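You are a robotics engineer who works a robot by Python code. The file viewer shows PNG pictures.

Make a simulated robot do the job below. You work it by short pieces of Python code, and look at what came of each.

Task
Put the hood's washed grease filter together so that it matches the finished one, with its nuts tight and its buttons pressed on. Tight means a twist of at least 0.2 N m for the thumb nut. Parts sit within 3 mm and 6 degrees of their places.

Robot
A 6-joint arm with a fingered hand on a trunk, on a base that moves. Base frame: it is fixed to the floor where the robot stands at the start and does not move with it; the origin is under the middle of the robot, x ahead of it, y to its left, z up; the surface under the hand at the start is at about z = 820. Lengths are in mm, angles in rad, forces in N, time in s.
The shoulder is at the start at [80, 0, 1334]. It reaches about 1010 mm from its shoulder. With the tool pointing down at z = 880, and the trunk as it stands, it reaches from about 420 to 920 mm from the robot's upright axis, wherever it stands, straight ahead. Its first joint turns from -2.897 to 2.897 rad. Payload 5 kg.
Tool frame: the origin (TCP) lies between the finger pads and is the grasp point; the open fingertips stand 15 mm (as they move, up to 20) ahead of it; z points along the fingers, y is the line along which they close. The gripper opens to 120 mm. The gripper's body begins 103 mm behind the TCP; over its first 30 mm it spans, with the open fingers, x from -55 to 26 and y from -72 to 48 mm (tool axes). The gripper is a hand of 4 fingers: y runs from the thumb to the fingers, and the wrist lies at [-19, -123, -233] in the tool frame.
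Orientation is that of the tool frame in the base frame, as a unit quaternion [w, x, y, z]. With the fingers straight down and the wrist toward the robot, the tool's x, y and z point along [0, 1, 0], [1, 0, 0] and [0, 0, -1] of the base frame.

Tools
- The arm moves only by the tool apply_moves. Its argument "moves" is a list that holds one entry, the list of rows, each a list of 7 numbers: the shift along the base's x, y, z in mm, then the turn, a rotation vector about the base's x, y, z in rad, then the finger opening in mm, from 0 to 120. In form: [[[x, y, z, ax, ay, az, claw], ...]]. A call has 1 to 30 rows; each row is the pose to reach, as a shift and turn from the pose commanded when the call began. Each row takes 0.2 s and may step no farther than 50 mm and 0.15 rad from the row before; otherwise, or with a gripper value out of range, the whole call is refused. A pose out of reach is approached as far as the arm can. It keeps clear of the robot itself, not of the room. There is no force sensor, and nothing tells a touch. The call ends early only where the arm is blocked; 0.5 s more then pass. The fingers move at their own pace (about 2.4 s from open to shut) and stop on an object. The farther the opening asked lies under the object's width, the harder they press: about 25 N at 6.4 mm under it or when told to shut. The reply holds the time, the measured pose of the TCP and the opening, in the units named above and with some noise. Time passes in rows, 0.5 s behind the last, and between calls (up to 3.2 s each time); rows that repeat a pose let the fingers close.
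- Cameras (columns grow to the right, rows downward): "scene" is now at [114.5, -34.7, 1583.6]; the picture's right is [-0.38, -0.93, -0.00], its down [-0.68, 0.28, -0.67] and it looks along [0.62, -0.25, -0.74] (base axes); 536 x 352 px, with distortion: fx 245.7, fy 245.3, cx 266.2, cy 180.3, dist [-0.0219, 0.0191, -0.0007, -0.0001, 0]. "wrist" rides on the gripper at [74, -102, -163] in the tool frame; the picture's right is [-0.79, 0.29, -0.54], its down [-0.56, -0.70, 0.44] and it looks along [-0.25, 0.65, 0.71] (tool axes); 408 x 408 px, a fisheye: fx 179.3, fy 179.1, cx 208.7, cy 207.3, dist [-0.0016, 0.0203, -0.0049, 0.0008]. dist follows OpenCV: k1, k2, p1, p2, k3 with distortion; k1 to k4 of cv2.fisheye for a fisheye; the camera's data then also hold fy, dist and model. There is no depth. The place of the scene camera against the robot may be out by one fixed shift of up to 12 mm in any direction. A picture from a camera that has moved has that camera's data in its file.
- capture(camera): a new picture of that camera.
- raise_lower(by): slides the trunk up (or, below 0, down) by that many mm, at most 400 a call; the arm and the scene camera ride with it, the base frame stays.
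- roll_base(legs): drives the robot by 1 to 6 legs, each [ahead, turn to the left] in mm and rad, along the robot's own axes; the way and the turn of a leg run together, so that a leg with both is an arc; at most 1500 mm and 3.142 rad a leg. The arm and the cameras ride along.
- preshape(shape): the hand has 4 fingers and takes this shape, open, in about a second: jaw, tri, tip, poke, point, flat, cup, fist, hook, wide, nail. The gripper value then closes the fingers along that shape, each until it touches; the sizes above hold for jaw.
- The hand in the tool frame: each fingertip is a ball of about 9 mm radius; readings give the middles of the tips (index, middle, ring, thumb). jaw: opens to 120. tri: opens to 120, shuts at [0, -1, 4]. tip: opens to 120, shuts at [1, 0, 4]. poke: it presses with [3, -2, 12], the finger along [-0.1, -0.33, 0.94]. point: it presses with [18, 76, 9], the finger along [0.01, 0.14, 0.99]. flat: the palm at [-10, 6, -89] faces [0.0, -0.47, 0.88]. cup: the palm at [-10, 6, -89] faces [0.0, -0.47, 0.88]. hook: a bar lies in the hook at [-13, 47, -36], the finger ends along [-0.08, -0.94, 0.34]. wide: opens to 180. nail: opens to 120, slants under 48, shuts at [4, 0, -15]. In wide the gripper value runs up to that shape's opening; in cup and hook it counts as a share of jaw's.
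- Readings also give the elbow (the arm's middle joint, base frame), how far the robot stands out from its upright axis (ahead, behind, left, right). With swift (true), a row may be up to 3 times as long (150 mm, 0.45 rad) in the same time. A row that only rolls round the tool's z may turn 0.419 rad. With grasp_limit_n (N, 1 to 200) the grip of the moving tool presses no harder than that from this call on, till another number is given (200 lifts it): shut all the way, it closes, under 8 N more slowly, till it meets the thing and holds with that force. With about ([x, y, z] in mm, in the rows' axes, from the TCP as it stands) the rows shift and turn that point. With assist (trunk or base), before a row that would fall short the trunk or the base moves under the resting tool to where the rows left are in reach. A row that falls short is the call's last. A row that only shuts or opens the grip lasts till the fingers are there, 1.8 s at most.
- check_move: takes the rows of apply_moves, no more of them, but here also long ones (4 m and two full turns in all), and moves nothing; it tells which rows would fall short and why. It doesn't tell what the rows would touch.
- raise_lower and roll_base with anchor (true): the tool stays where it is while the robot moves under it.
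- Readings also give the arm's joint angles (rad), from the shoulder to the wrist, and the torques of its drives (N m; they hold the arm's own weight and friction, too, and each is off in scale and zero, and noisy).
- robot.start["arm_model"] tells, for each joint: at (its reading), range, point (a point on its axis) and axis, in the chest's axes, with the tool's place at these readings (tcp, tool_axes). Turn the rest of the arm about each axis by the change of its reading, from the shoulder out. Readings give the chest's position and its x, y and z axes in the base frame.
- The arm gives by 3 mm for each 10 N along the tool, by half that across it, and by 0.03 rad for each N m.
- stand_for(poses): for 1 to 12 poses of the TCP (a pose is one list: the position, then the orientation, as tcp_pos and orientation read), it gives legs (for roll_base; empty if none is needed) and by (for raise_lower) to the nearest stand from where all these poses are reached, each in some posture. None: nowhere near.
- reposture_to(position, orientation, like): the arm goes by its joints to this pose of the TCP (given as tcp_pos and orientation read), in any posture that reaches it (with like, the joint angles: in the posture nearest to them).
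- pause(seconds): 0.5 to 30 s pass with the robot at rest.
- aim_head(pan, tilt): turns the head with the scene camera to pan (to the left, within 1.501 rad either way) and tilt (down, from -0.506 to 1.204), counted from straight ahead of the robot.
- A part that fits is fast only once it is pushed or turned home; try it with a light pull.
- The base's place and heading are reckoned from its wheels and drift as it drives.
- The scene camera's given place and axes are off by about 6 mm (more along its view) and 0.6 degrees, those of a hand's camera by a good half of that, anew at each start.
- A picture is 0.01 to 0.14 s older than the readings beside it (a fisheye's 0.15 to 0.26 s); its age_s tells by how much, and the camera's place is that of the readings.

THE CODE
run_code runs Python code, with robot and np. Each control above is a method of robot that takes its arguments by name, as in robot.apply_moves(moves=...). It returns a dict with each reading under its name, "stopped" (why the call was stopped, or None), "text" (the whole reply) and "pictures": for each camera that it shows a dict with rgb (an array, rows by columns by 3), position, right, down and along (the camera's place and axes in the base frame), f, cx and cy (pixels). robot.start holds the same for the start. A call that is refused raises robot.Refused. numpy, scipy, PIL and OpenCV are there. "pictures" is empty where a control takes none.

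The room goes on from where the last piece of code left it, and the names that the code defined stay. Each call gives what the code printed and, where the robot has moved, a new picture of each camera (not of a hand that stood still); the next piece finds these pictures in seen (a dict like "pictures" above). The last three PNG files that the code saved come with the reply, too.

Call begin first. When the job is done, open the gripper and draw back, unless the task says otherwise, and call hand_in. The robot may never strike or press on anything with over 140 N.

Request:
begin()

```text
The code runs in /workdir/runs/start0.
time: 0.0
tcp_pos: [525.3, -484.9, 1146.1]
orientation: [0.001, 0.707, 0.707, 0.0]
finger_gap: 119.5
shape: jaw
fingertips: [[8.5, 68.4, 3.6], [-14.9, 69.4, 5.2], [-36.3, 68.2, -0.5], [0.4, -68.5, 2.6]]
joint angles: [1.002, 0.97, 0.0, 1.504, 0.595, -2.011, -0.614]
joint torques: [0.43, 29.5, -1.06, 5.3, 0.6, 0.97, -0.04]
elbow: [274.1, -300.5, 1135.6]
trunk travel left (down, up): [-613.0, 227.0]
robot x, y, heading: [-1.9, 0.4, 0.003]
stands out: [618.0, 296.0, 338.0, 561.0]
chest position: [0.3, 0.3, 1333.5]
chest axes: [[1.0, 0.0, -0.0001], [0.0, 1.0, 0.0002], [0.0001, -0.0002, 1.0]]
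head pan, tilt: [-0.387, 0.833]
at 0 s; pictures: scene, wrist
```

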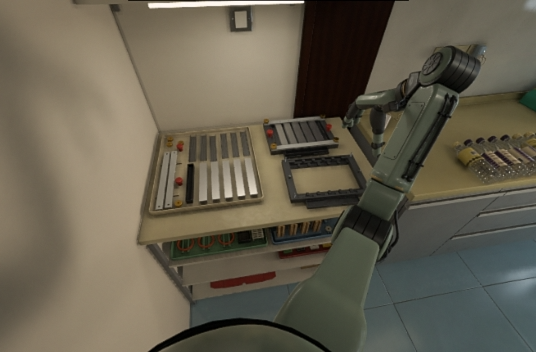

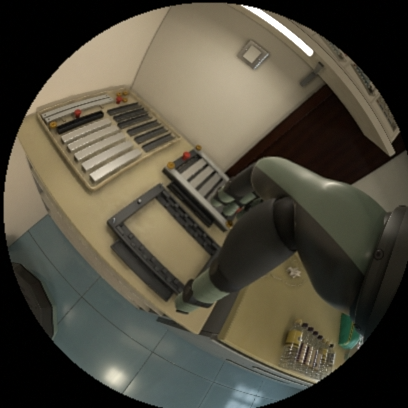

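```python
import cv2, json, time
from PIL import Image
print(robot.start.keys())
for k,v in robot.start.items():
    if k!='pictures': print(k, v)
for k,v in robot.start['pictures'].items():
    print(k,{a:b for a,b in v.items() if a!='rgb'})
def zoom(pic, box, s, name):
    im=pic['rgb'] if isinstance(pic,dict) else pic
    x0,y0,x1,y1=box
    c=cv2.resize(im[y0:y1,x0:x1],None,fx=s,fy=s,interpolation=cv2.INTER_CUBIC)
    Image.fromarray(c).save(name)
zoom(robot.start['pictures']['scene'],(130,100,390,240),5,'a.png')
zoom(robot.start['pictures']['wrist'],(20,70,260,320),4,'b.png')
```

```text
dict_keys(['stopped', 'text', 'time', 'tcp_pos', 'orientation', 'finger_gap', 'shape', 'fingertips', 'joint angles', 'joint torques', 'elbow', 'trunk travel left (down, up)', 'robot x, y, heading', 'stands out', 'chest position', 'chest axes', 'head pan, tilt', 'pictures', 'arm_model'])
stopped None
text time: 0.0
tcp_pos: [525.3, -484.9, 1146.1]
orientation: [0.001, 0.707, 0.707, 0.0]
finger_gap: 119.5
shape: jaw
fingertips: [[8.5, 68.4, 3.6], [-14.9, 69.4, 5.2], [-36.3, 68.2, -0.5], [0.4, -68.5, 2.6]]
joint angles: [1.002, 0.97, 0.0, 1.504, 0.595, -2.011, -0.614]
joint torques: [0.43, 29.5, -1.06, 5.3, 0.6, 0.97, -0.04]
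elbow: [274.1, -300.5, 1135.6]
trunk travel left (down, up): [-613.0, 227.0]
robot x, y, heading: [-1.9, 0.4, 0.003]
stands out: [618.0, 296.0, 338.0, 561.0]
chest position: [0.3, 0.3, 1333.5]
chest axes: [[1.0, 0.0, -0.0001], [0.0, 1.0, 0.0002], [0.0001, -0.0002, 1.0]]
head pan, tilt: [-0.387, 0.833]
time 0.0
tcp_pos [525.3, -484.9, 1146.1]
orientation [0.001, 0.707, 0.707, 0.0]
finger_gap 119.5
shape jaw
fingertips [[8.5, 68.4, 3.6], [-14.9, 69.4, 5.2], [-36.3, 68.2, -0.5], [0.4, -68.5, 2.6]]
joint angles [1.002, 0.97, 0.0, 1.504, 0.595, -2.011, -0.614]
joint torques [0.43, 29.5, -1.06, 5.3, 0.6, 0.97, -0.04]
elbow [274.1, -300.5, 1135.6]
trunk travel left (down, up) [-613.0, 227.0]
robot x, y, heading [-1.9, 0.4, 0.003]
stands out [618.0, 296.0, 338.0, 561.0]
chest position [0.3, 0.3, 1333.5]
chest axes [[1.0, 0.0, -0.0001], [0.0, 1.0, 0.0002], [0.0001, -0.0002, 1.0]]
head pan, tilt [-0.387, 0.833]
arm_model {'at': [1.00147, 0.97005, 0.0, 1.50412, 0.59516, -2.0101, -0.61418], 'range': [[-2.86234, 2.86234], [-1.15192, 2.16421], [0.0, 0.0], [0.03491, 2.56563], [-2.86234, 2.86234], [-2.00713, 2.00713], [-3.00197, 3.00197]], 'point': [[79.9, 0.3, 105.1], [79.9, 0.3, 0.1], [134.2, -84.6, -68.9], [272.7, -301.1, -198.0], [325.4, -383.4, -136.6], [402.5, -503.8, 45.0], [444.7, -503.9, -10.9]], 'axis': [[0.0001, -0.0002, -1.0], [-0.8423, -0.539, 0.0], [0.0, 0.0, 0.0], [-0.8423, -0.539, 0.0], [0.3336, -0.5212, 0.7855], [-0.4602, -0.8173, -0.3469], [0.6028, -0.0008, -0.7979]], 'slides': [False, False, False, False, False, False, False], 'tcp': [525.7, -484.6, -187.9], 'tool_axes': [[0.0004, 1.0, -0.0007], [1.0, -0.0004, 0.0012], [0.0012, -0.0007, -1.0]]}
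scene {'position': array([ 114.5,  -34.7, 1583.6]), 'right': array([-3.778e-01, -9.259e-01, -1.000e-04]), 'down': array([-0.6844,  0.2794, -0.6735]), 'along': array([ 0.6236, -0.2543, -0.7392]), 'f': 245.7, 'cx': 266.2, 'cy': 180.3, 'fy': 245.3, 'dist': array([-0.0219,  0.0191, -0.0007, -0.0001,  0.    ]), 'model': 'radial', 'age_s': 0.03}
wrist {'position': array([ 424.2, -410.7, 1309.2]), 'right': array([ 0.2881, -0.7891,  0.5425]), 'down': array([-0.7002, -0.56  , -0.4427]), 'along': array([ 0.6531, -0.2524, -0.7139]), 'f': 179.3, 'cx': 208.7, 'cy': 207.3, 'fy': 179.1, 'dist': array([-0.0016,  0.0203, -0.0049,  0.0008]), 'model': 'fisheye', 'age_s': 0.223}
at 0 s; pictures: a.png, b.png
```

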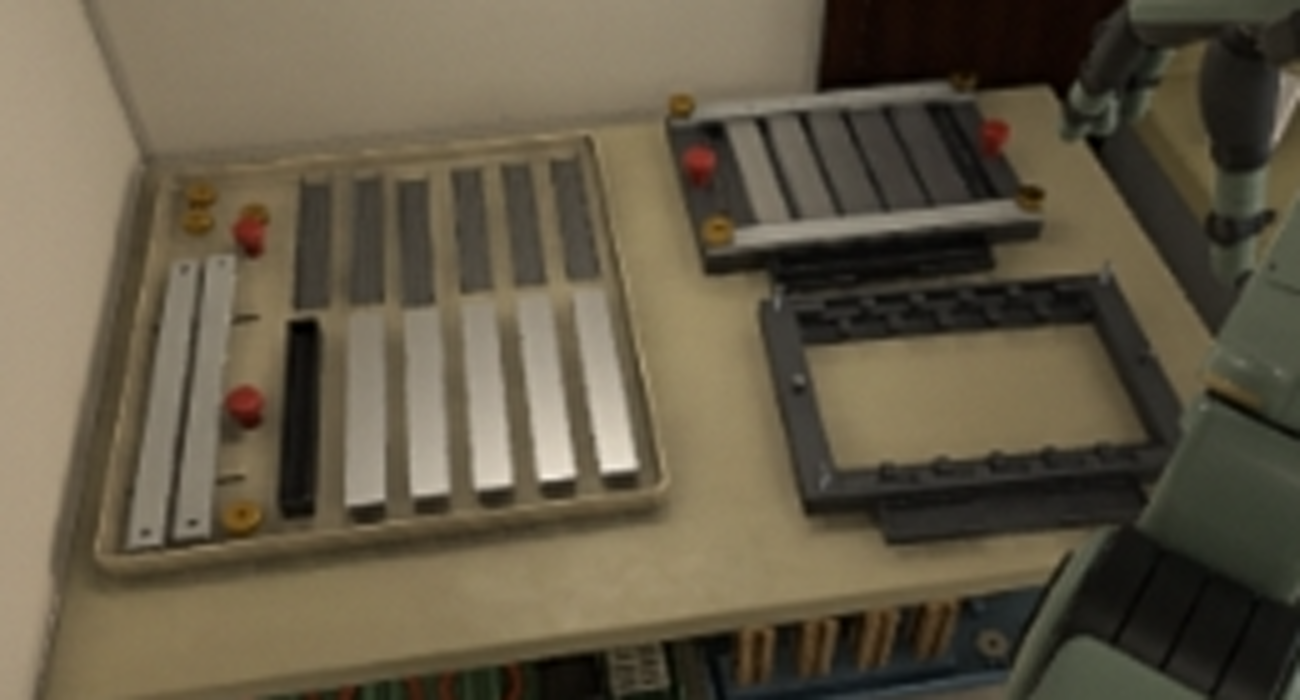

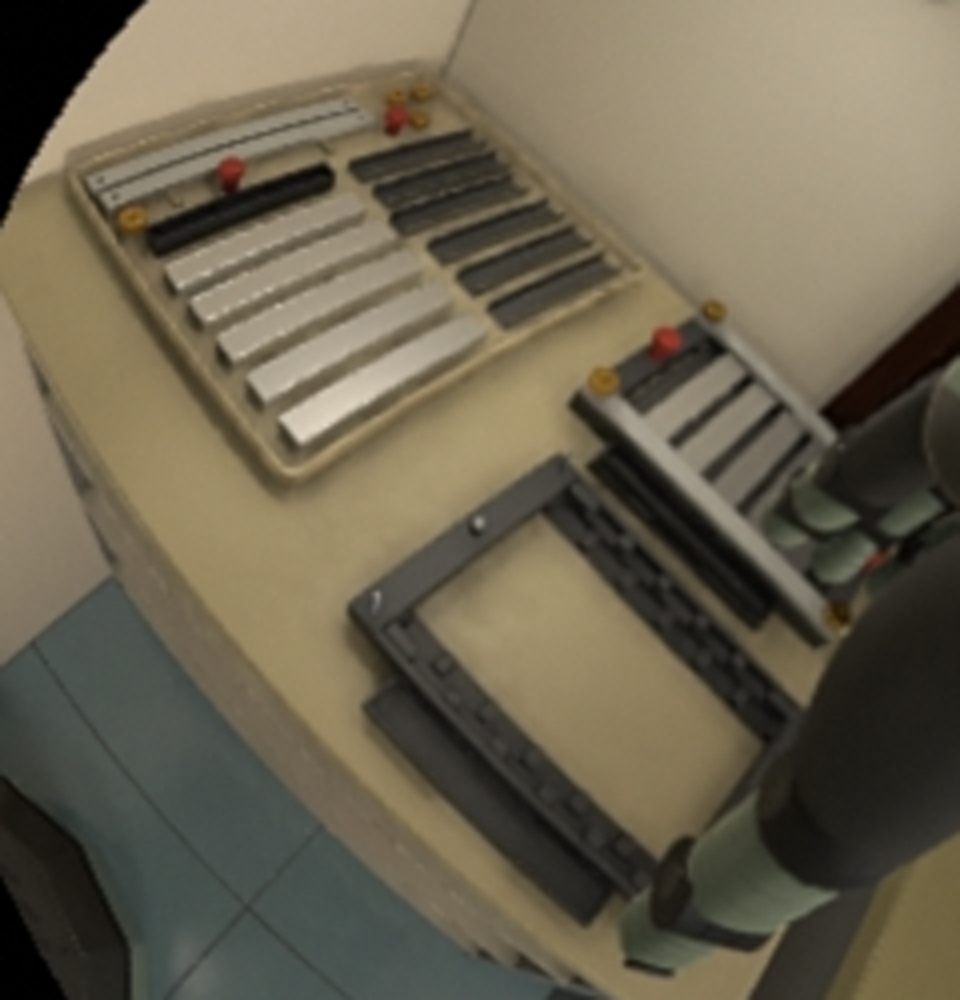

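```python
lib = r'''
import numpy as np, cv2, pickle, os
from PIL import Image, ImageDraw
from scipy.spatial.transform import Rotation as Rot
from scipy.optimize import least_squares
np.set_printoptions(precision=2, suppress=True, linewidth=160)
def camR(p): 
    R=np.array([p['right'],p['down'],p['along']],float)
    u,s,vt=np.linalg.svd(R); return u@vt
def proj(p,P):
    P=np.asarray(P,float); sh=P.shape[:-1]; P=P.reshape(-1,3)
    c=(P-p['position'])@camR(p).T
    d=p['dist']
    if p['model']=='fisheye':
        r=np.hypot(c[:,0],c[:,1])+1e-12; th=np.arctan2(r,c[:,2])
        td=th*(1+d[0]*th**2+d[1]*th**4+d[2]*th**6+d[3]*th**8)
        u=p['f']*td*c[:,0]/r+p['cx']; v=p['fy']*td*c[:,1]/r+p['cy']
    else:
        z=np.where(c[:,2]>1e-3,c[:,2],1e-3)
        x=c[:,0]/z;y=c[:,1]/z;r2=x*x+y*y
        k=1+d[0]*r2+d[1]*r2**2+d[4]*r2**3
        xd=x*k+2*d[2]*x*y+d[3]*(r2+2*x*x); yd=y*k+d[2]*(r2+2*y*y)+2*d[3]*x*y
        u=p['f']*xd+p['cx']; v=p['fy']*yd+p['cy']
    return np.stack([u,v],-1).reshape(sh+(2,))
def ray(p,uv):
    uv=np.asarray(uv,float).reshape(-1,2); d=p['dist']
    x=(uv[:,0]-p['cx'])/p['f']; y=(uv[:,1]-p['cy'])/p['fy']
    if p['model']=='fisheye':
        td=np.hypot(x,y)+1e-12; th=td.copy()
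        for i in range(20): th=td/(1+d[0]*th**2+d[1]*th**4+d[2]*th**6+d[3]*th**8)
        c=np.stack([np.sin(th)*x/td,np.sin(th)*y/td,np.cos(th)],-1)
    else:
        xu,yu=x.copy(),y.copy()
        for i in range(20):
            r2=xu*xu+yu*yu;k=1+d[0]*r2+d[1]*r2**2+d[4]*r2**3
            xu,yu=(x-2*d[2]*xu*yu-d[3]*(r2+2*xu*xu))/k,(y-d[2]*(r2+2*yu*yu)-2*d[3]*xu*yu)/k
        c=np.stack([xu,yu,np.ones_like(xu)],-1); c/=np.linalg.norm(c,axis=1)[:,None]
    return c@camR(p)
def onz(p,uv,z):
    r=ray(p,uv); t=(z-p['position'][2])/r[:,2]
    return np.squeeze(p['position']+r*t[:,None])
def tri(pics,uvs):
    A=np.zeros((3,3));b=np.zeros(3)
    for p,uv in zip(pics,uvs):
        r=ray(p,uv)[0];M=np.eye(3)-np.outer(r,r);A+=M;b+=M@p['position']
    X=np.linalg.solve(A,b)
    return X,[np.round(proj(p,X)-np.array(uv),1) for p,uv in zip(pics,uvs)]
def samp(p,P):
    uv=proj(p,P).astype(np.float32)
    return cv2.remap(p['rgb'],uv[...,0],uv[...,1],cv2.INTER_CUBIC)
def gam(im,g):
    if g==1: return im
    return (255*(im/255.)**g).astype(np.uint8)
def ortho(p,xr,yr,z,s=3,g=1,grid=20,name=None,marks=None):
    # top view: up=+x, left=+y
    xs=np.arange(xr[1],xr[0],-1/s); ys=np.arange(yr[1],yr[0],-1/s)
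    X,Y=np.meshgrid(xs,ys,indexing='ij')
    im=gam(samp(p,np.stack([X,Y,np.full_like(X,z)],-1)),g).copy()
    if grid:
        for x in np.arange(np.ceil(xr[0]/grid)*grid,xr[1],grid):
            r=int(round((xr[1]-x)*s)); cv2.line(im,(0,r),(8,r),(0,255,255),1); cv2.putText(im,'%d'%x,(10,r+4),0,0.38,(0,255,255),1)
            for y in np.arange(np.ceil(yr[0]/grid)*grid,yr[1],grid):
                cv2.circle(im,(int(round((yr[1]-y)*s)),r),1,(0,255,255),-1)
        for y in np.arange(np.ceil(yr[0]/grid)*grid,yr[1],grid):
            c=int(round((yr[1]-y)*s)); cv2.line(im,(c,0),(c,8),(0,255,255),1); cv2.putText(im,'%d'%y,(c-14,20),0,0.38,(0,255,255),1)
    if marks is not None:
        for m in marks:
            cv2.drawMarker(im,(int(round((yr[1]-m[1])*s)),int(round((xr[1]-m[0])*s))),(255,0,255),cv2.MARKER_CROSS,9,1)
    if name: Image.fromarray(im).save(name)
    return im
def persp(p,target,half,n=700,up=(0,0,1),g=1,name=None,pts=None,lines=None,asp=1.0):
    # a virtual pinhole view from the camera's place toward target; half = half width in mm at the target
    target=np.asarray(target,float); a=target-p['position']; D=np.linalg.norm(a); a/=D
    r=np.cross(a,up); r/=np.linalg.norm(r); d=np.cross(a,r)
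    m=int(n*asp)
    U,V=np.meshgrid((np.arange(n)-n/2)*2*half/n,(np.arange(m)-m/2)*2*half/n)
    im=gam(samp(p,target+U[...,None]*r+V[...,None]*d),g).copy()
    def f(P):
        q=np.asarray(P,float)-p['position']; k=D/(q@a)
        return (int(round((q@r)*k*n/2/half+n/2)),int(round((q@d)*k*n/2/half+m/2)))
    if pts is not None:
        for P in pts: cv2.drawMarker(im,f(P),(255,0,255),cv2.MARKER_CROSS,9,1)
    if lines is not None:
        for L in lines:
            for A,B in zip(L[:-1],L[1:]): cv2.line(im,f(A),f(B),(0,255,0),1,cv2.LINE_AA)
    if name: Image.fromarray(im).save(name)
    return im
def zoom(pic, box, s, name=None,g=1,ticks=True):
    im=pic['rgb'] if isinstance(pic,dict) else pic
    x0,y0,x1,y1=box
    U,V=np.meshgrid((x0+np.arange((x1-x0)*s)/s).astype(np.float32),(y0+np.arange((y1-y0)*s)/s).astype(np.float32))
    c=gam(cv2.remap(im,U,V,cv2.INTER_CUBIC),g).copy()
    if ticks:
        st=10 if s>=5 else 20
        for x in range((x0+st-1)//st*st,x1,st): cv2.line(c,((x-x0)*s,0),((x-x0)*s,6),(0,255,255)); cv2.putText(c,str(x),((x-x0)*s-10,18),0,0.35,(0,255,255))
        for y in range((y0+st-1)//st*st,y1,st): cv2.line(c,(0,(y-y0)*s),(6,(y-y0)*s),(0,255,255)); cv2.putText(c,str(y),(8,(y-y0)*s+4),0,0.35,(0,255,255))
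    if name: Image.fromarray(c).save(name)
    return c
def hcat(ims,name=None):
    h=max(i.shape[0] for i in ims)
    o=np.hstack([np.pad(i,((0,h-i.shape[0]),(0,4),(0,0))) for i in ims])
    if name: Image.fromarray(o).save(name)
    return o
def vcat(ims,name=None):
    w=max(i.shape[1] for i in ims)
    o=np.vstack([np.pad(i,((0,4),(0,w-i.shape[1]),(0,0))) for i in ims])
    if name: Image.fromarray(o).save(name)
    return o
def q2R(q): return Rot.from_quat([q[1],q[2],q[3],q[0]]).as_matrix()
def R2q(R):
    q=Rot.from_matrix(R).as_quat(); return [float(q[3]),float(q[0]),float(q[1]),float(q[2])]
def rv(v): return Rot.from_rotvec(v).as_matrix()
R0=np.array([[0,1,0],[1,0,0],[0,0,-1.]]).T
def Rd(yaw_deg=0,tx=0,ty=0):
    # tool down, yawed about base z; tx, ty: leans about the tool's own x and y (degrees)
    return rv([0,0,np.radians(yaw_deg)])@R0@rv([np.radians(tx),0,0])@rv([0,np.radians(ty),0])
'''
open('lib.py','w').write(lib); exec(lib)
S0=robot.start['pictures']['scene']; W0=robot.start['pictures']['wrist']
ortho(S0,(350,1000),(-600,350),825,s=1.3,grid=50,name='a.png',g=0.8)
ortho(W0,(350,1000),(-600,350),825,s=1.3,grid=50,name='b.png',g=0.8)
print(tri([S0,W0],[(130+698/5,100+160/5),(20+667/4,70+340/4)]))
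print(tri([S0,W0],[(130+243/5,100+403/5),(20+232/4,70+170/4)]))
print(tri([S0,W0],[(130+798/5,100+381/5),(20+478/4,70+524/4)]))
```

```text
(array([ 965.69, -399.97,  891.52]), [array([0.2, 1.1]), array([ 0.9, -1.1])])
(array([841.48,  39.12, 868.22]), [array([0.4, 0.9]), array([ 0.5, -0.9])])
(array([ 687.37, -368.58,  883.8 ]), [array([0.4, 0.5]), array([ 0.3, -0.9])])
at 0 s; pictures: a.png, b.png
```

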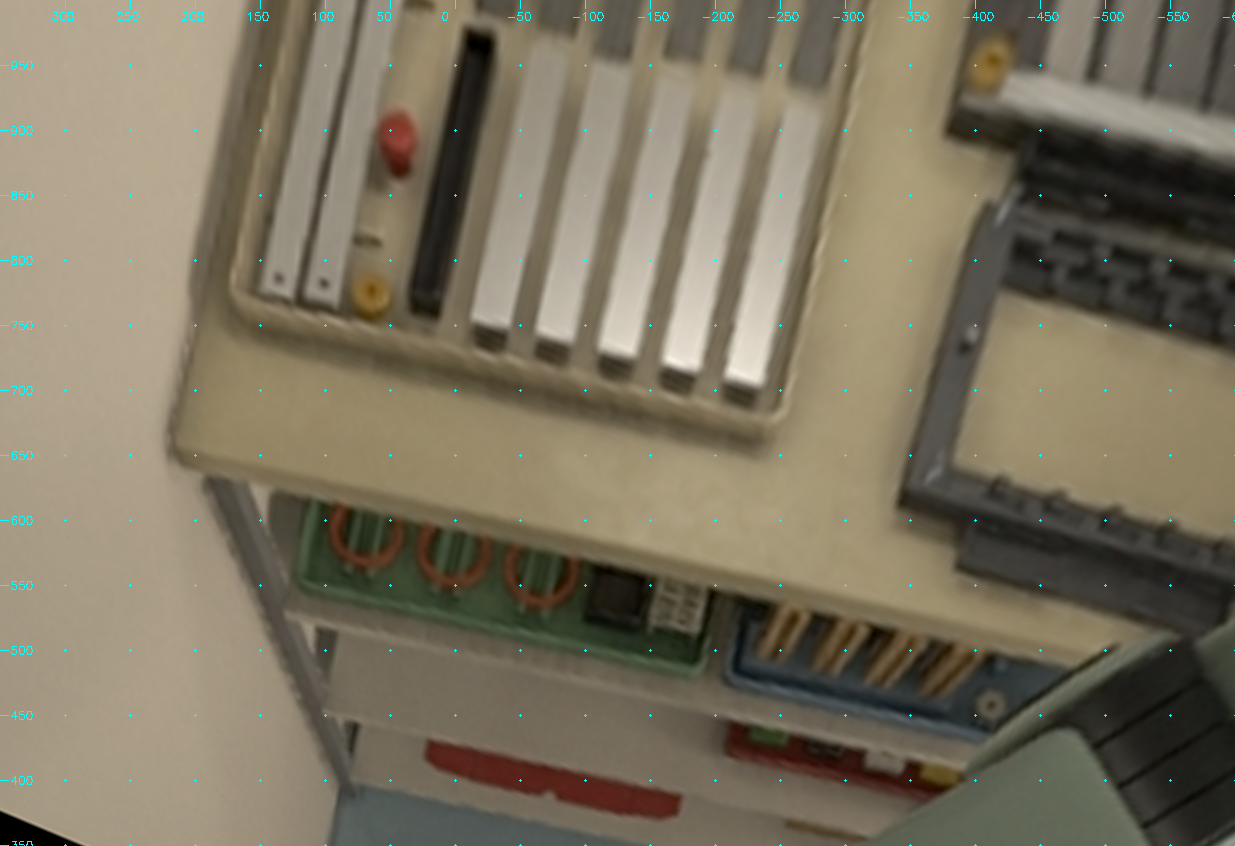

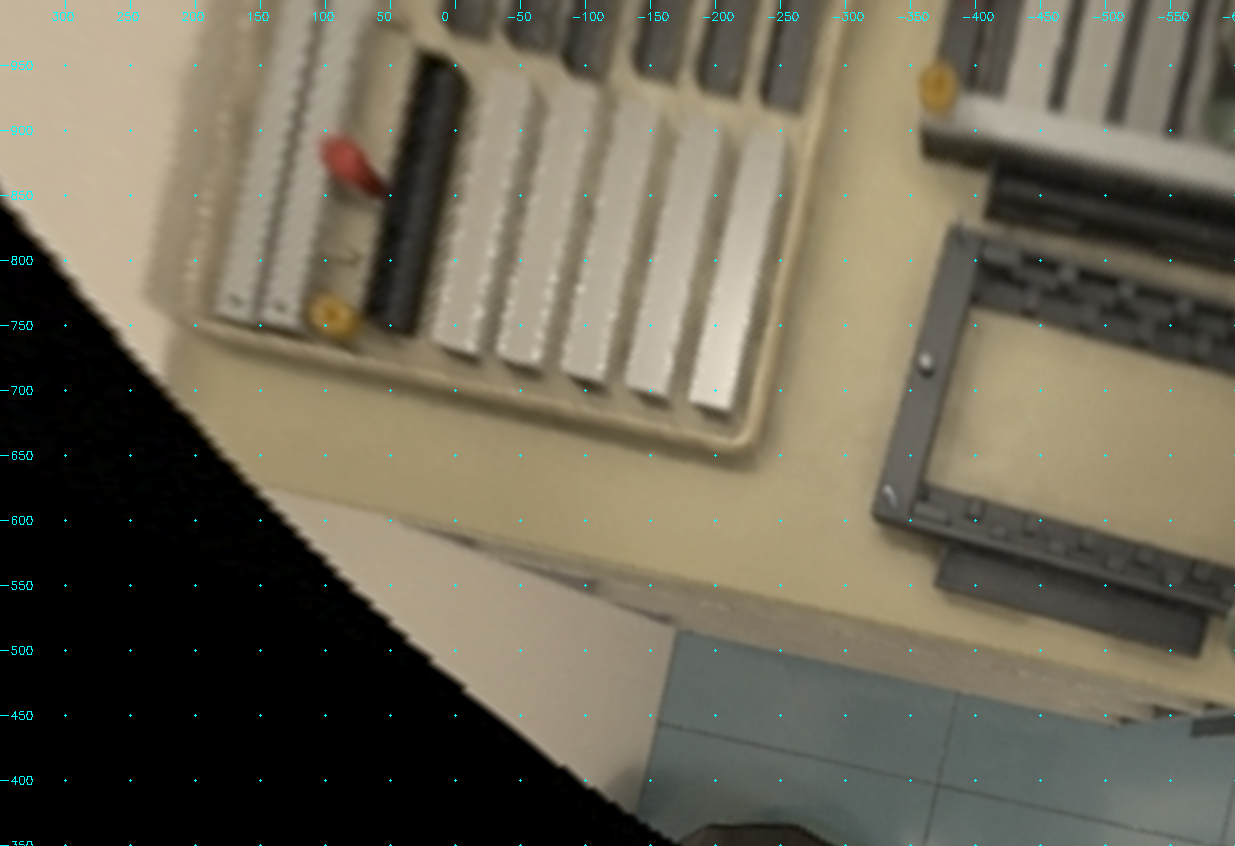

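```python
ortho(S0,(300,1350),(-1000,400),835,s=0.9,grid=100,name='a.png',g=0.8)
zoom(S0,(0,0,536,352),2,'b.png',g=0.7)
zoom(W0,(0,0,408,408),2,'c.png',g=0.7)
```

```text
at 0 s; pictures: a.png, b.png, c.png
```

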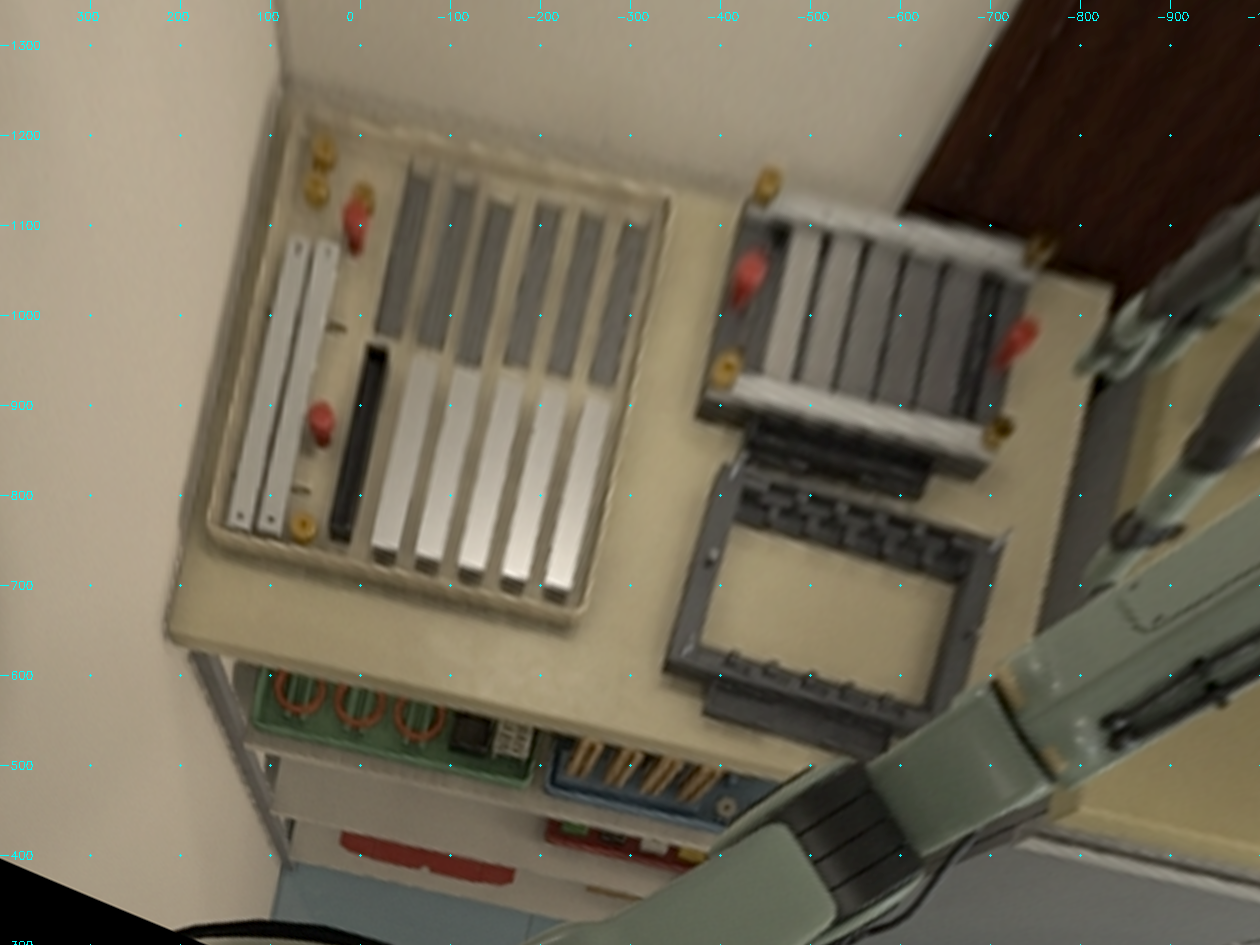

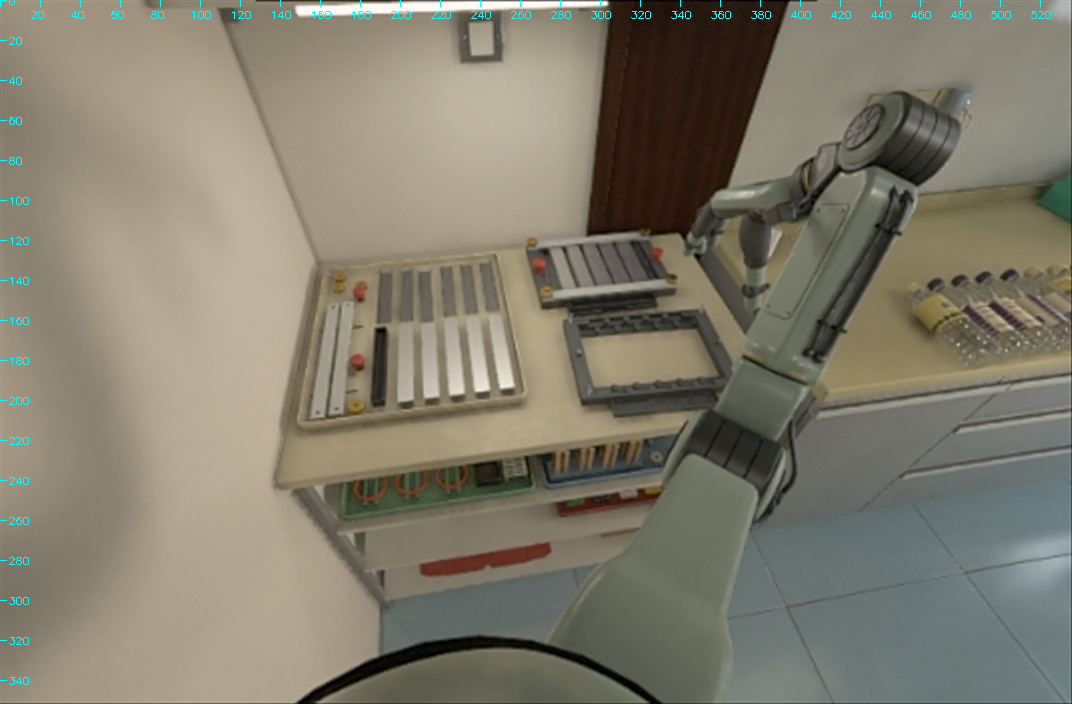

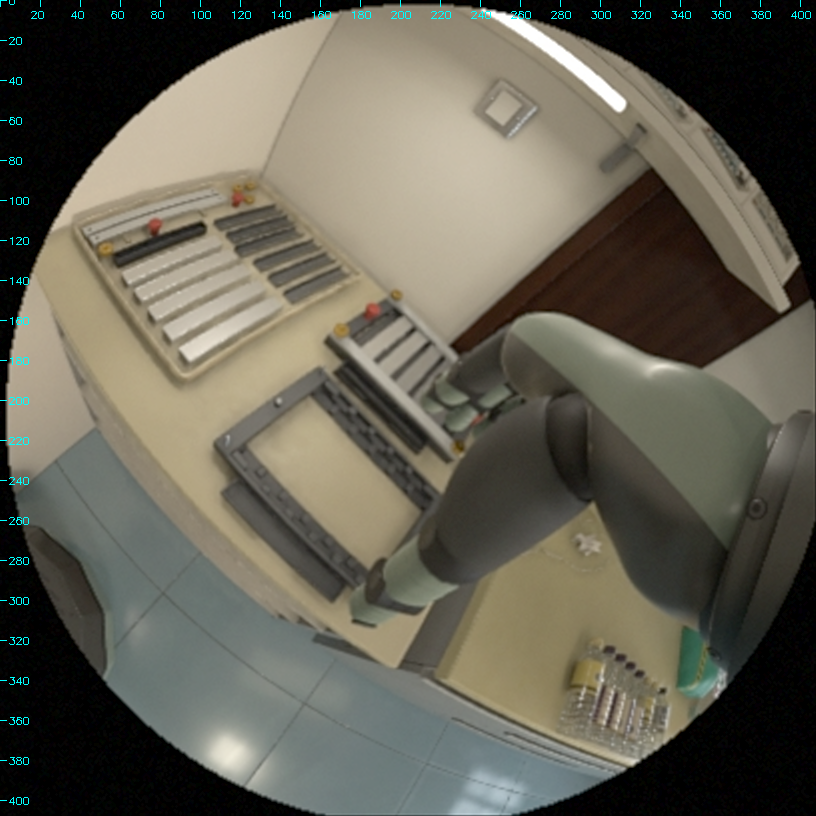

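```python
print(tri([S0,W0],[(303,2),(311,53)]))
print(tri([S0,W0],[(240.5,18.5),(253,54)]))
print(tri([S0,W0],[(158,131),(131,88)]))
ims=[]
PV=[]
for pan,tilt in [(-0.3,0.2),(0.9,0.7),(-1.3,0.8)]:
    r=robot.aim_head(pan=pan,tilt=tilt)
    p=r['pictures']['scene'] if 'scene' in r['pictures'] else robot.capture(camera='scene')['pictures']['scene']
    PV.append(p); ims.append(zoom(p,(0,0,536,352),1,g=0.7))
print(r['text'])
hcat(ims,'a.png')
r=robot.aim_head(pan=-0.387,tilt=0.833)
```

```text
(array([ 883.51, -463.04, 1402.98]), [array([-0.9,  1. ]), array([1.5, 0.1])])
(array([1152.67, -350.2 , 1307.12]), [array([-0.6,  1.3]), array([ 1.3, -0.3])])
(array([1257.47,   88.11,  830.36]), [array([0.4, 1.8]), array([ 1.1, -1.2])])
time: 5.7
tcp_pos: [525.3, -484.9, 1146.1]
orientation: [0.001, 0.707, 0.707, 0.0]
finger_gap: 119.5
shape: jaw
fingertips: [[8.5, 68.4, 3.6], [-14.9, 69.4, 5.2], [-36.3, 68.2, -0.5], [0.4, -68.5, 2.6]]
joint angles: [1.002, 0.97, 0.0, 1.504, 0.595, -2.011, -0.614]
joint torques: [1.01, 29.88, -1.15, 5.56, 0.65, 0.87, -0.08]
elbow: [274.1, -300.5, 1135.6]
trunk travel left (down, up): [-613.0, 227.0]
robot x, y, heading: [-1.9, 0.4, 0.003]
stands out: [618.0, 296.0, 338.0, 561.0]
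chest position: [0.3, 0.3, 1333.5]
chest axes: [[1.0, 0.0, 0.0], [0.0, 1.0, 0.0002], [0.0, -0.0002, 1.0]]
head pan, tilt: [-1.299, 0.799]
at 7 s; pictures: scene, wrist, a.png
```

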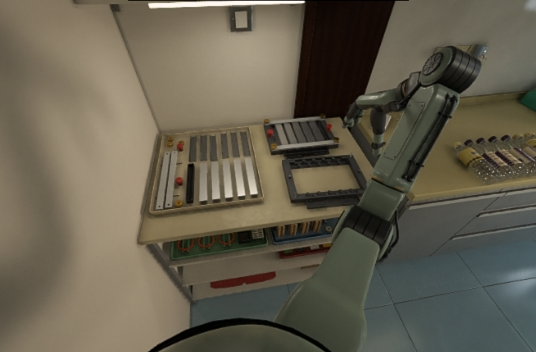

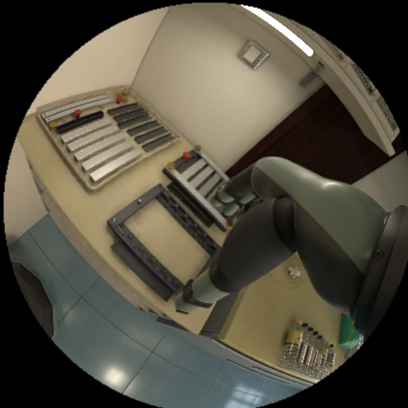

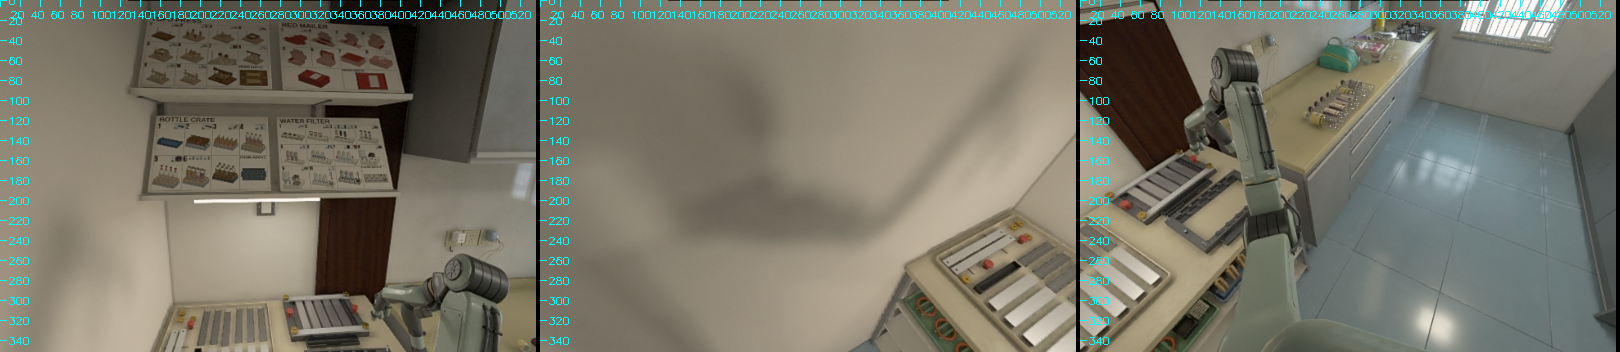

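```python
r=robot.aim_head(pan=-0.3,tilt=-0.1)
p=robot.capture(camera='scene')['pictures']['scene']
zoom(p,(110,30,430,290),4,'a.png',g=0.6)
r=robot.aim_head(pan=-0.387,tilt=0.833)
print(PV[0]['position'],PV[1]['position'],PV[2]['position'])
print(onz(PV[0],[(139,197),(397,195)],1415))
```

```text
[ 135.9  -32.9 1649.4] [  91.4   76.8 1596. ] [  55.1  -90.1 1586.7]
[[1077.79  152.93 1415.  ]
 [ 827.2  -750.78 1415.  ]]
at 11 s; pictures: scene, wrist, a.png
```

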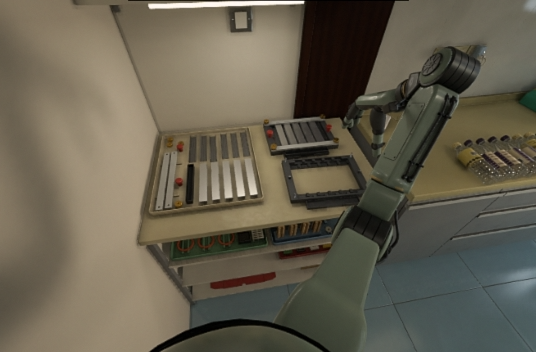

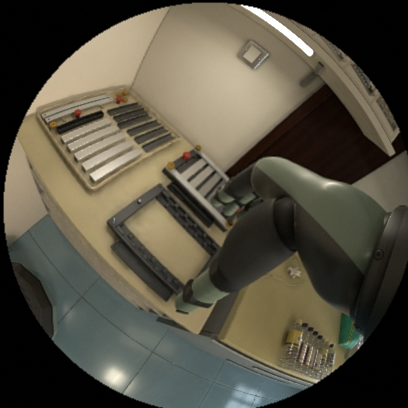

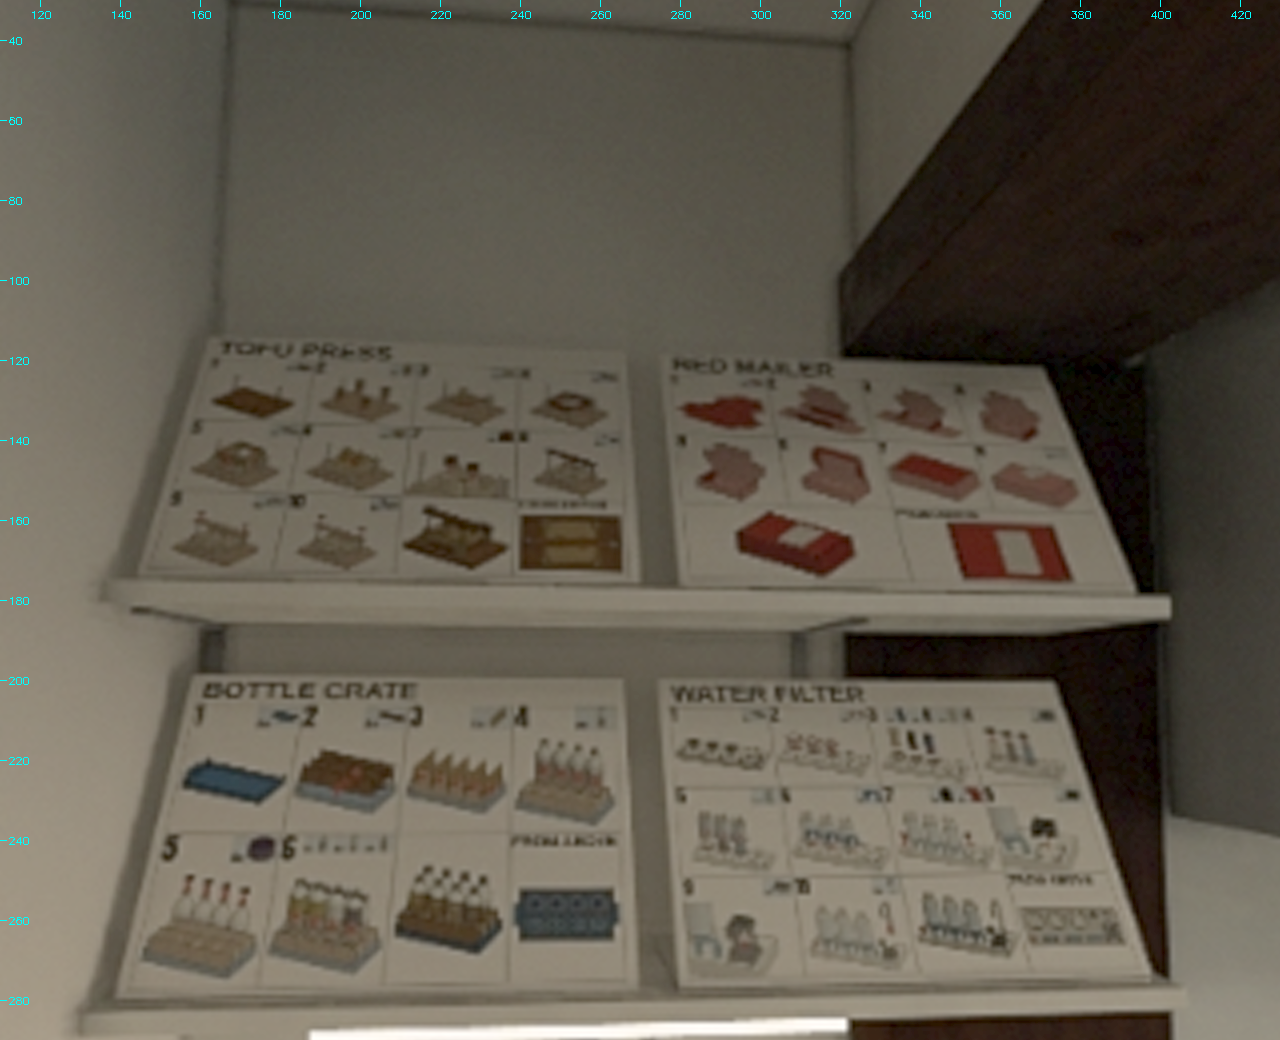

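```python
print(onz(S0,[(190.5,303),(190.5,318)],0))
print(onz(W0,[(48,215),(35,227),(22,237)],0))
ortho(W0,(-400,1400),(-900,700),0,s=0.45,grid=200,name='a.png',g=0.7)
lib2=r'''
AM=robot.start['arm_model']
JI=[0,1,3,4,5,6]
Jat=np.array(AM['at']);Jp=np.array(AM['point']);Ja=np.array(AM['axis']);Jr=np.array(AM['range'])
Ttcp=np.array(AM['tcp']);Tax=np.array(AM['tool_axes']).T
def fk(q,chest=np.array([0,0,1333.5]),Rc=np.eye(3)):
    R=np.eye(3);t=np.zeros(3);pts=[]
    for i in range(7):
        pts.append(R@Jp[i]+t)
        if i==2: continue
        Ri=rv(Ja[i]/np.linalg.norm(Ja[i])*(q[i]-Jat[i]))
        t=t+R@(Jp[i]-Ri@Jp[i]);R=R@Ri
    return Rc@(R@Ttcp+t)+chest,Rc@R@Tax,np.array(pts)@Rc.T+chest
def ik(P,R,q0,chest,Rc):
    def f(x):
        q=np.zeros(7);q[JI]=x;p,r,_=fk(q,chest,Rc)
        return np.r_[(p-P)/100,Rot.from_matrix(r@R.T).as_rotvec()*3]
    lo,hi=Jr[JI,0],Jr[JI,1]
    s=least_squares(f,np.clip(np.array(q0)[JI],lo+1e-3,hi-1e-3),bounds=(lo,hi),xtol=1e-5,ftol=1e-6,max_nfev=60)
    q=np.zeros(7);q[JI]=s.x
    return q,np.linalg.norm(s.fun)*100
'''
open('lib2.py','w').write(lib2); exec(lib2)
print(fk(robot.start['joint angles']))
print(np.linalg.norm(Jp[3]-Jp[1]),np.linalg.norm(Jp[5]-Jp[3]))
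```

```text
[[696.3  219.76   0.  ]
 [614.84 234.96   0.  ]]
[[663.45 227.02   0.  ]
 [531.86 246.71   0.  ]
 [413.19 280.1    0.  ]]
(array([ 525.25, -484.71, 1145.44]), array([[ 0.,  1.,  0.],
       [ 1., -0., -0.],
       [-0.,  0., -1.]]), array([[  79.9 ,    0.3 , 1438.6 ],
       [  79.9 ,    0.3 , 1333.6 ],
       [ 134.15,  -84.63, 1264.59],
       [ 272.53, -301.19, 1135.48],
       [ 325.2 , -383.53, 1196.87],
       [ 402.25, -504.  , 1378.44],
       [ 444.4 , -504.08, 1322.5 ]]))
408.9711603524141 342.02972093079865
at 11 s; pictures: a.png
```

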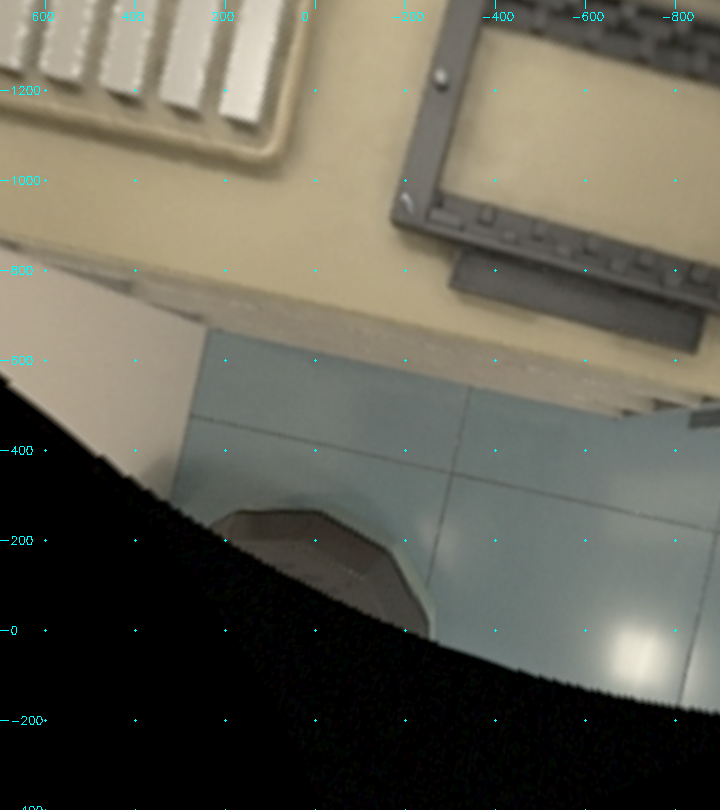

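```python
ims=[]
PV=[]
for pan,tilt in [(1.5,1.2),(-1.5,1.2)]:
    r=robot.aim_head(pan=pan,tilt=tilt)
    p=robot.capture(camera='scene')['pictures']['scene']
    PV.append(p); ims.append(zoom(p,(0,0,536,352),1,g=0.7,ticks=False))
hcat(ims,'a.png')
hcat([ortho(p,(-600,800),(-700,700),0,s=0.45,grid=200,g=0.7) for p in PV],'b.png')
r=robot.aim_head(pan=-0.387,tilt=0.833)
```

```text
at 18 s; pictures: scene, wrist, a.png, b.png
```

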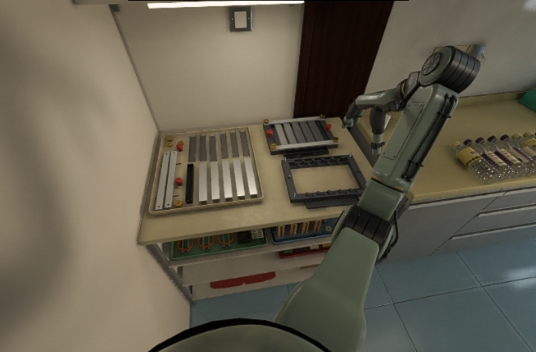

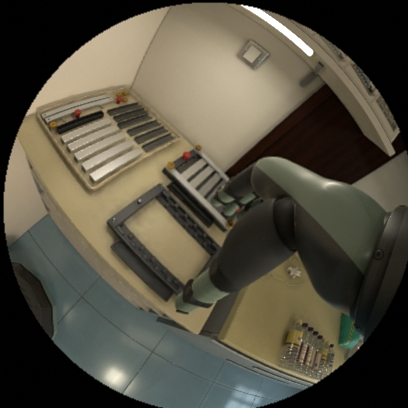

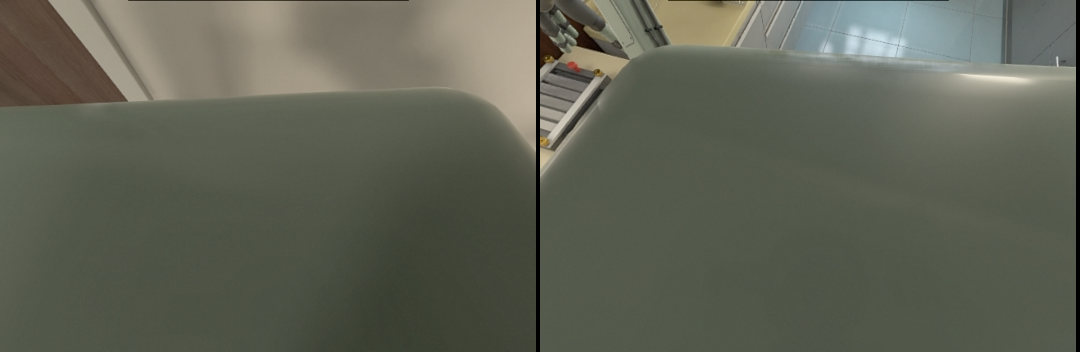

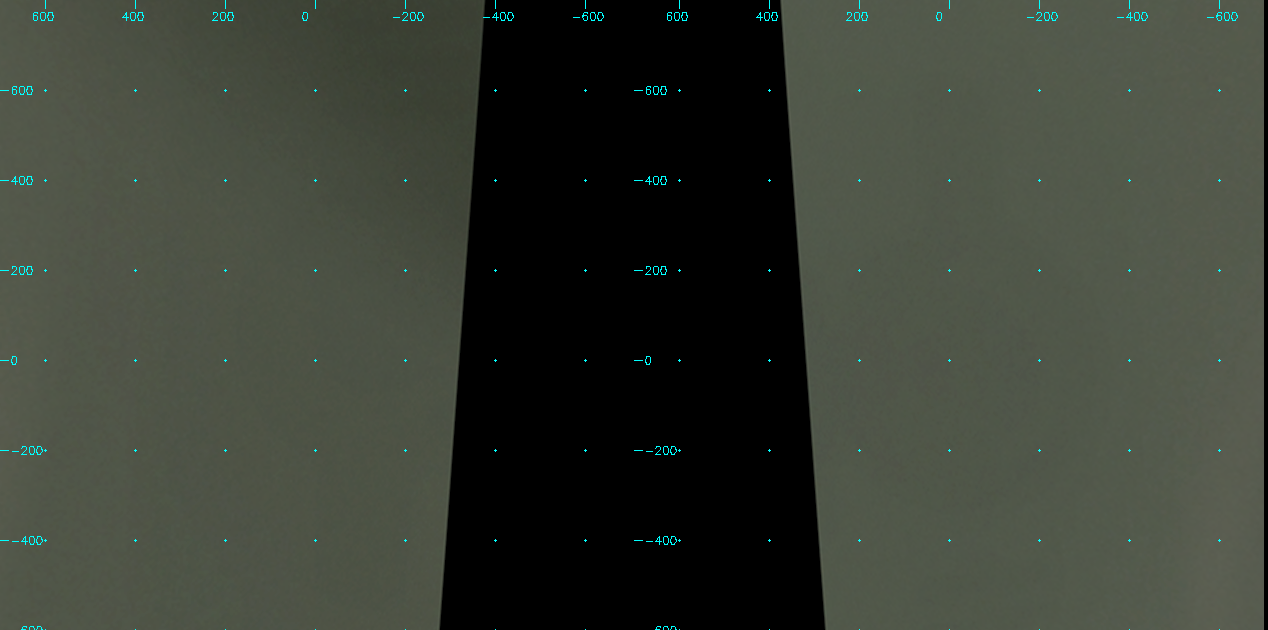

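```python
for z in (1400,1450,1480):
    print(z,onz(PV[0],[(0,106),(250,96),(450,87),(495,110),(535,160)],z).round().tolist())
    print(z,onz(PV[1],[(0,178),(90,65),(125,46),(535,67)],z).round().tolist())
TH=np.radians(-12.1)
B=rv([0,0,TH])
def b2w(u,v,z=0): return B@np.array([u,v,z],float)
def w2b(P): return np.asarray(P,float)@B
for n,P in dict(nutfar=(1170,42,835),nutnear=(763,63,835),darkL=(1060,-45,835),frameFL=(625,-345,850),frameBR=(720,-680,850),frameFR=(530,-630,850),edge=(640,215,820)).items(): print(n,w2b(P))
poses=[list(P)+R2q(Rd(y)) for P,y in [((1165,42,835),-12),((1060,-45,835),-12),((625,-345,880),-12),((530,-630,880),-12),((720,-680,880),-12)]]
print(robot.stand_for(poses=poses))
```

```text
1400 [[-160.0, 198.0, 1400.0], [31.0, 194.0, 1400.0], [192.0, 192.0, 1400.0], [218.0, 167.0, 1400.0], [227.0, 124.0, 1400.0]]
1400 [[219.0, -111.0, 1400.0], [193.0, -215.0, 1400.0], [170.0, -239.0, 1400.0], [-174.0, -238.0, 1400.0]]
1450 [[-97.0, 154.0, 1450.0], [32.0, 152.0, 1450.0], [141.0, 150.0, 1450.0], [159.0, 133.0, 1450.0], [165.0, 104.0, 1450.0]]
1450 [[160.0, -96.0, 1450.0], [142.0, -166.0, 1450.0], [126.0, -182.0, 1450.0], [-106.0, -181.0, 1450.0]]
1480 [[-60.0, 128.0, 1480.0], [33.0, 126.0, 1480.0], [111.0, 125.0, 1480.0], [123.0, 113.0, 1480.0], [128.0, 92.0, 1480.0]]
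1480 [[124.0, -86.0, 1480.0], [111.0, -137.0, 1480.0], [100.0, -148.0, 1480.0], [-66.0, -148.0, 1480.0]]
nutfar [1135.2   286.32  835.  ]
nutnear [732.84 221.54 835.  ]
darkL [1045.88  178.2   835.  ]
frameFL [ 683.43 -206.32  850.  ]
frameBR [ 846.54 -513.97  850.  ]
frameFR [ 650.28 -504.91  850.  ]
edge [580.71 344.38 820.  ]
{'stopped': None, 'text': 'legs: None\nby: None', 'legs': None, 'by': None, 'pictures': {}}
at 18 s; pictures: scene, wrist
```

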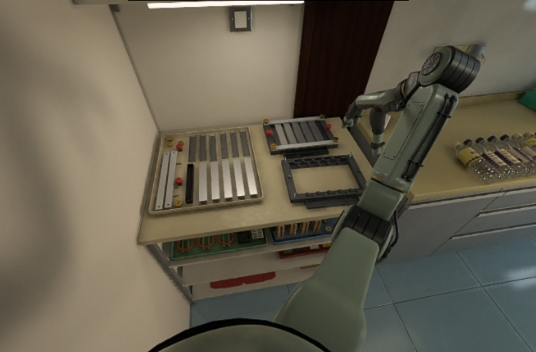

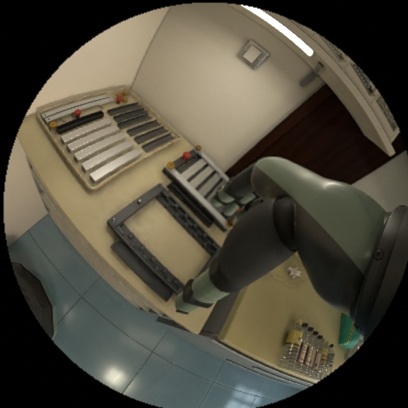

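```python
lib3=r'''
ST={}
def upd(r,sync=False):
    ST['r']=r
    if 'tcp_pos' in r:
        ST['P']=np.array(r['tcp_pos'],float);ST['R']=q2R(r['orientation']);ST['gap']=r['finger_gap'];ST['q']=np.array(r['joint angles']);ST['tq']=np.array(r['joint torques'])
        ST['tips']=np.array(r['fingertips']);ST['chest']=np.array(r['chest position']);ST['Rc']=np.array(r['chest axes']).T;ST['el']=np.array(r['elbow']);ST['base']=r['robot x, y, heading']
        if sync: ST['cP']=ST['P'].copy();ST['cR']=ST['R'].copy()
    if r.get('stopped'): print('STOPPED:',r['stopped'])
    return r
def err():
    return ST['P']-ST['cP'],np.degrees(Rot.from_matrix(ST['R']@ST['cR'].T).as_rotvec())
def show(tag=''):
    e,a=err()
    print(tag,'P',ST['P'],'err',e,a,'gap',ST['gap'],'q',ST['q'][JI],'el',ST['el'].round())
def mkrows(poses):
    return [[*map(float,P-ST['cP']),*map(float,Rot.from_matrix(R@ST['cR'].T).as_rotvec()),float(g)] for P,R,g in poses]
class Stop(Exception): pass
def run(poses,lim=None,**kw):
    r=None
    for i in range(0,len(poses),30):
        ch=poses[i:i+30]
        if lim is not None: kw['grasp_limit_n']=lim
        r=robot.apply_moves(moves=[mkrows(ch)],**kw)
        ST['cP'],ST['cR'],ST['g']=np.array(ch[-1][0],float),ch[-1][1],ch[-1][2]
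        upd(r)
        if r.get('stopped'):
            print(r['text']); upd(r,True); raise Stop(r['stopped'])
    return r
def seg(P0,R0_,P1,R1,g,step=40,astep=0.12):
    w=Rot.from_matrix(R1@R0_.T).as_rotvec()
    n=max(1,int(np.ceil(np.linalg.norm(P1-P0)/step-1e-6)),int(np.ceil(np.linalg.norm(w)/astep-1e-6)))
    return [(P0+(P1-P0)*k/n,rv(w*k/n)@R0_,g) for k in range(1,n+1)]
def go(P=None,R=None,g=None,step=40,astep=0.12,hold=0,lim=None,chk=True):
    P=ST['cP'] if P is None else np.array(P,float);R=ST['cR'] if R is None else R;g=ST['g'] if g is None else g
    poses=seg(ST['cP'],ST['cR'],P,R,g,step,astep)
    if chk and (np.linalg.norm(P-ST['cP'])>25 or np.linalg.norm(Rot.from_matrix(R@ST['cR'].T).as_rotvec())>0.1):
        sub=poses if len(poses)<=30 else [poses[int(i)] for i in np.linspace(0,len(poses)-1,30)]
        c=robot.check_move(moves=[mkrows(sub)])
        ST['chk']=c
        if not okchk(c): print(c['text']); raise Stop('check')
    return run(poses+[poses[-1]]*hold,lim)
def okchk(c): return True
def cap(c='wrist'):
    r=robot.capture(camera=c); upd(r); p=dict(r['pictures'][c]); p['P']=ST['P'].copy();p['R']=ST['R'].copy();p['tips']=ST['tips'].copy();p['q']=ST['q'].copy();p['base']=ST['base'];p['chest']=ST['chest'].copy()
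    return p
'''
open('lib3.py','w').write(lib3); exec(lib3)
r=upd(robot.pause(seconds=0.5),True); ST['g']=120
c=robot.check_move(moves=[mkrows([(np.array([560,-50,1100.]),Rd(45),120),(np.array([500,-50,1100.]),Rd(90),120),(np.array([1500,-50,1100.]),Rd(90),120)])])
print(c)
c=robot.check_move(moves=[mkrows([(np.array([560,-400,1100.]),Rd(0),120)])])
print(c)
r=robot.capture(camera='wrist'); print(r.keys())
```

```text
{'stopped': None, 'text': 'would fall short: row 1, 2, 3 (row 1: joint 5 at its end (1 is at the shoulder); short by 436.0 mm and 0.785 rad; no clear posture reaches the last pose from here; with assist the robot looks for a place from which the rows are in reach)\nfingertips at the last pose, as now bent (base frame): [[1493.0, 18.0, 1095.0], [1515.0, 19.0, 1094.0], [1537.0, 19.0, 1099.0], [1500.0, -119.0, 1097.0]]', 'would fall short': 'row 1, 2, 3 (row 1: joint 5 at its end (1 is at the shoulder); short by 436.0 mm and 0.785 rad; no clear posture reaches the last pose from here; with assist the robot looks for a place from which the rows are in reach)', 'fingertips at the last pose, as now bent (base frame)': [[1493.0, 18.0, 1095.0], [1515.0, 19.0, 1094.0], [1537.0, 19.0, 1099.0], [1500.0, -119.0, 1097.0]], 'pictures': {}}
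{'stopped': None, 'text': 'every row is in reach\nfingertips at the last pose, as now bent (base frame): [[629.0, -392.0, 1095.0], [629.0, -414.0, 1094.0], [629.0, -436.0, 1099.0], [492.0, -400.0, 1097.0]]', 'every row is in reach': '', 'fingertips at the last pose, as now bent (base frame)': [[629.0, -392.0, 1095.0], [629.0, -414.0, 1094.0], [629.0, -436.0, 1099.0], [492.0, -400.0, 1097.0]], 'pictures': {}}
dict_keys(['stopped', 'text', 'taken', 'pictures'])
at 18 s; pictures: scene, wrist
```

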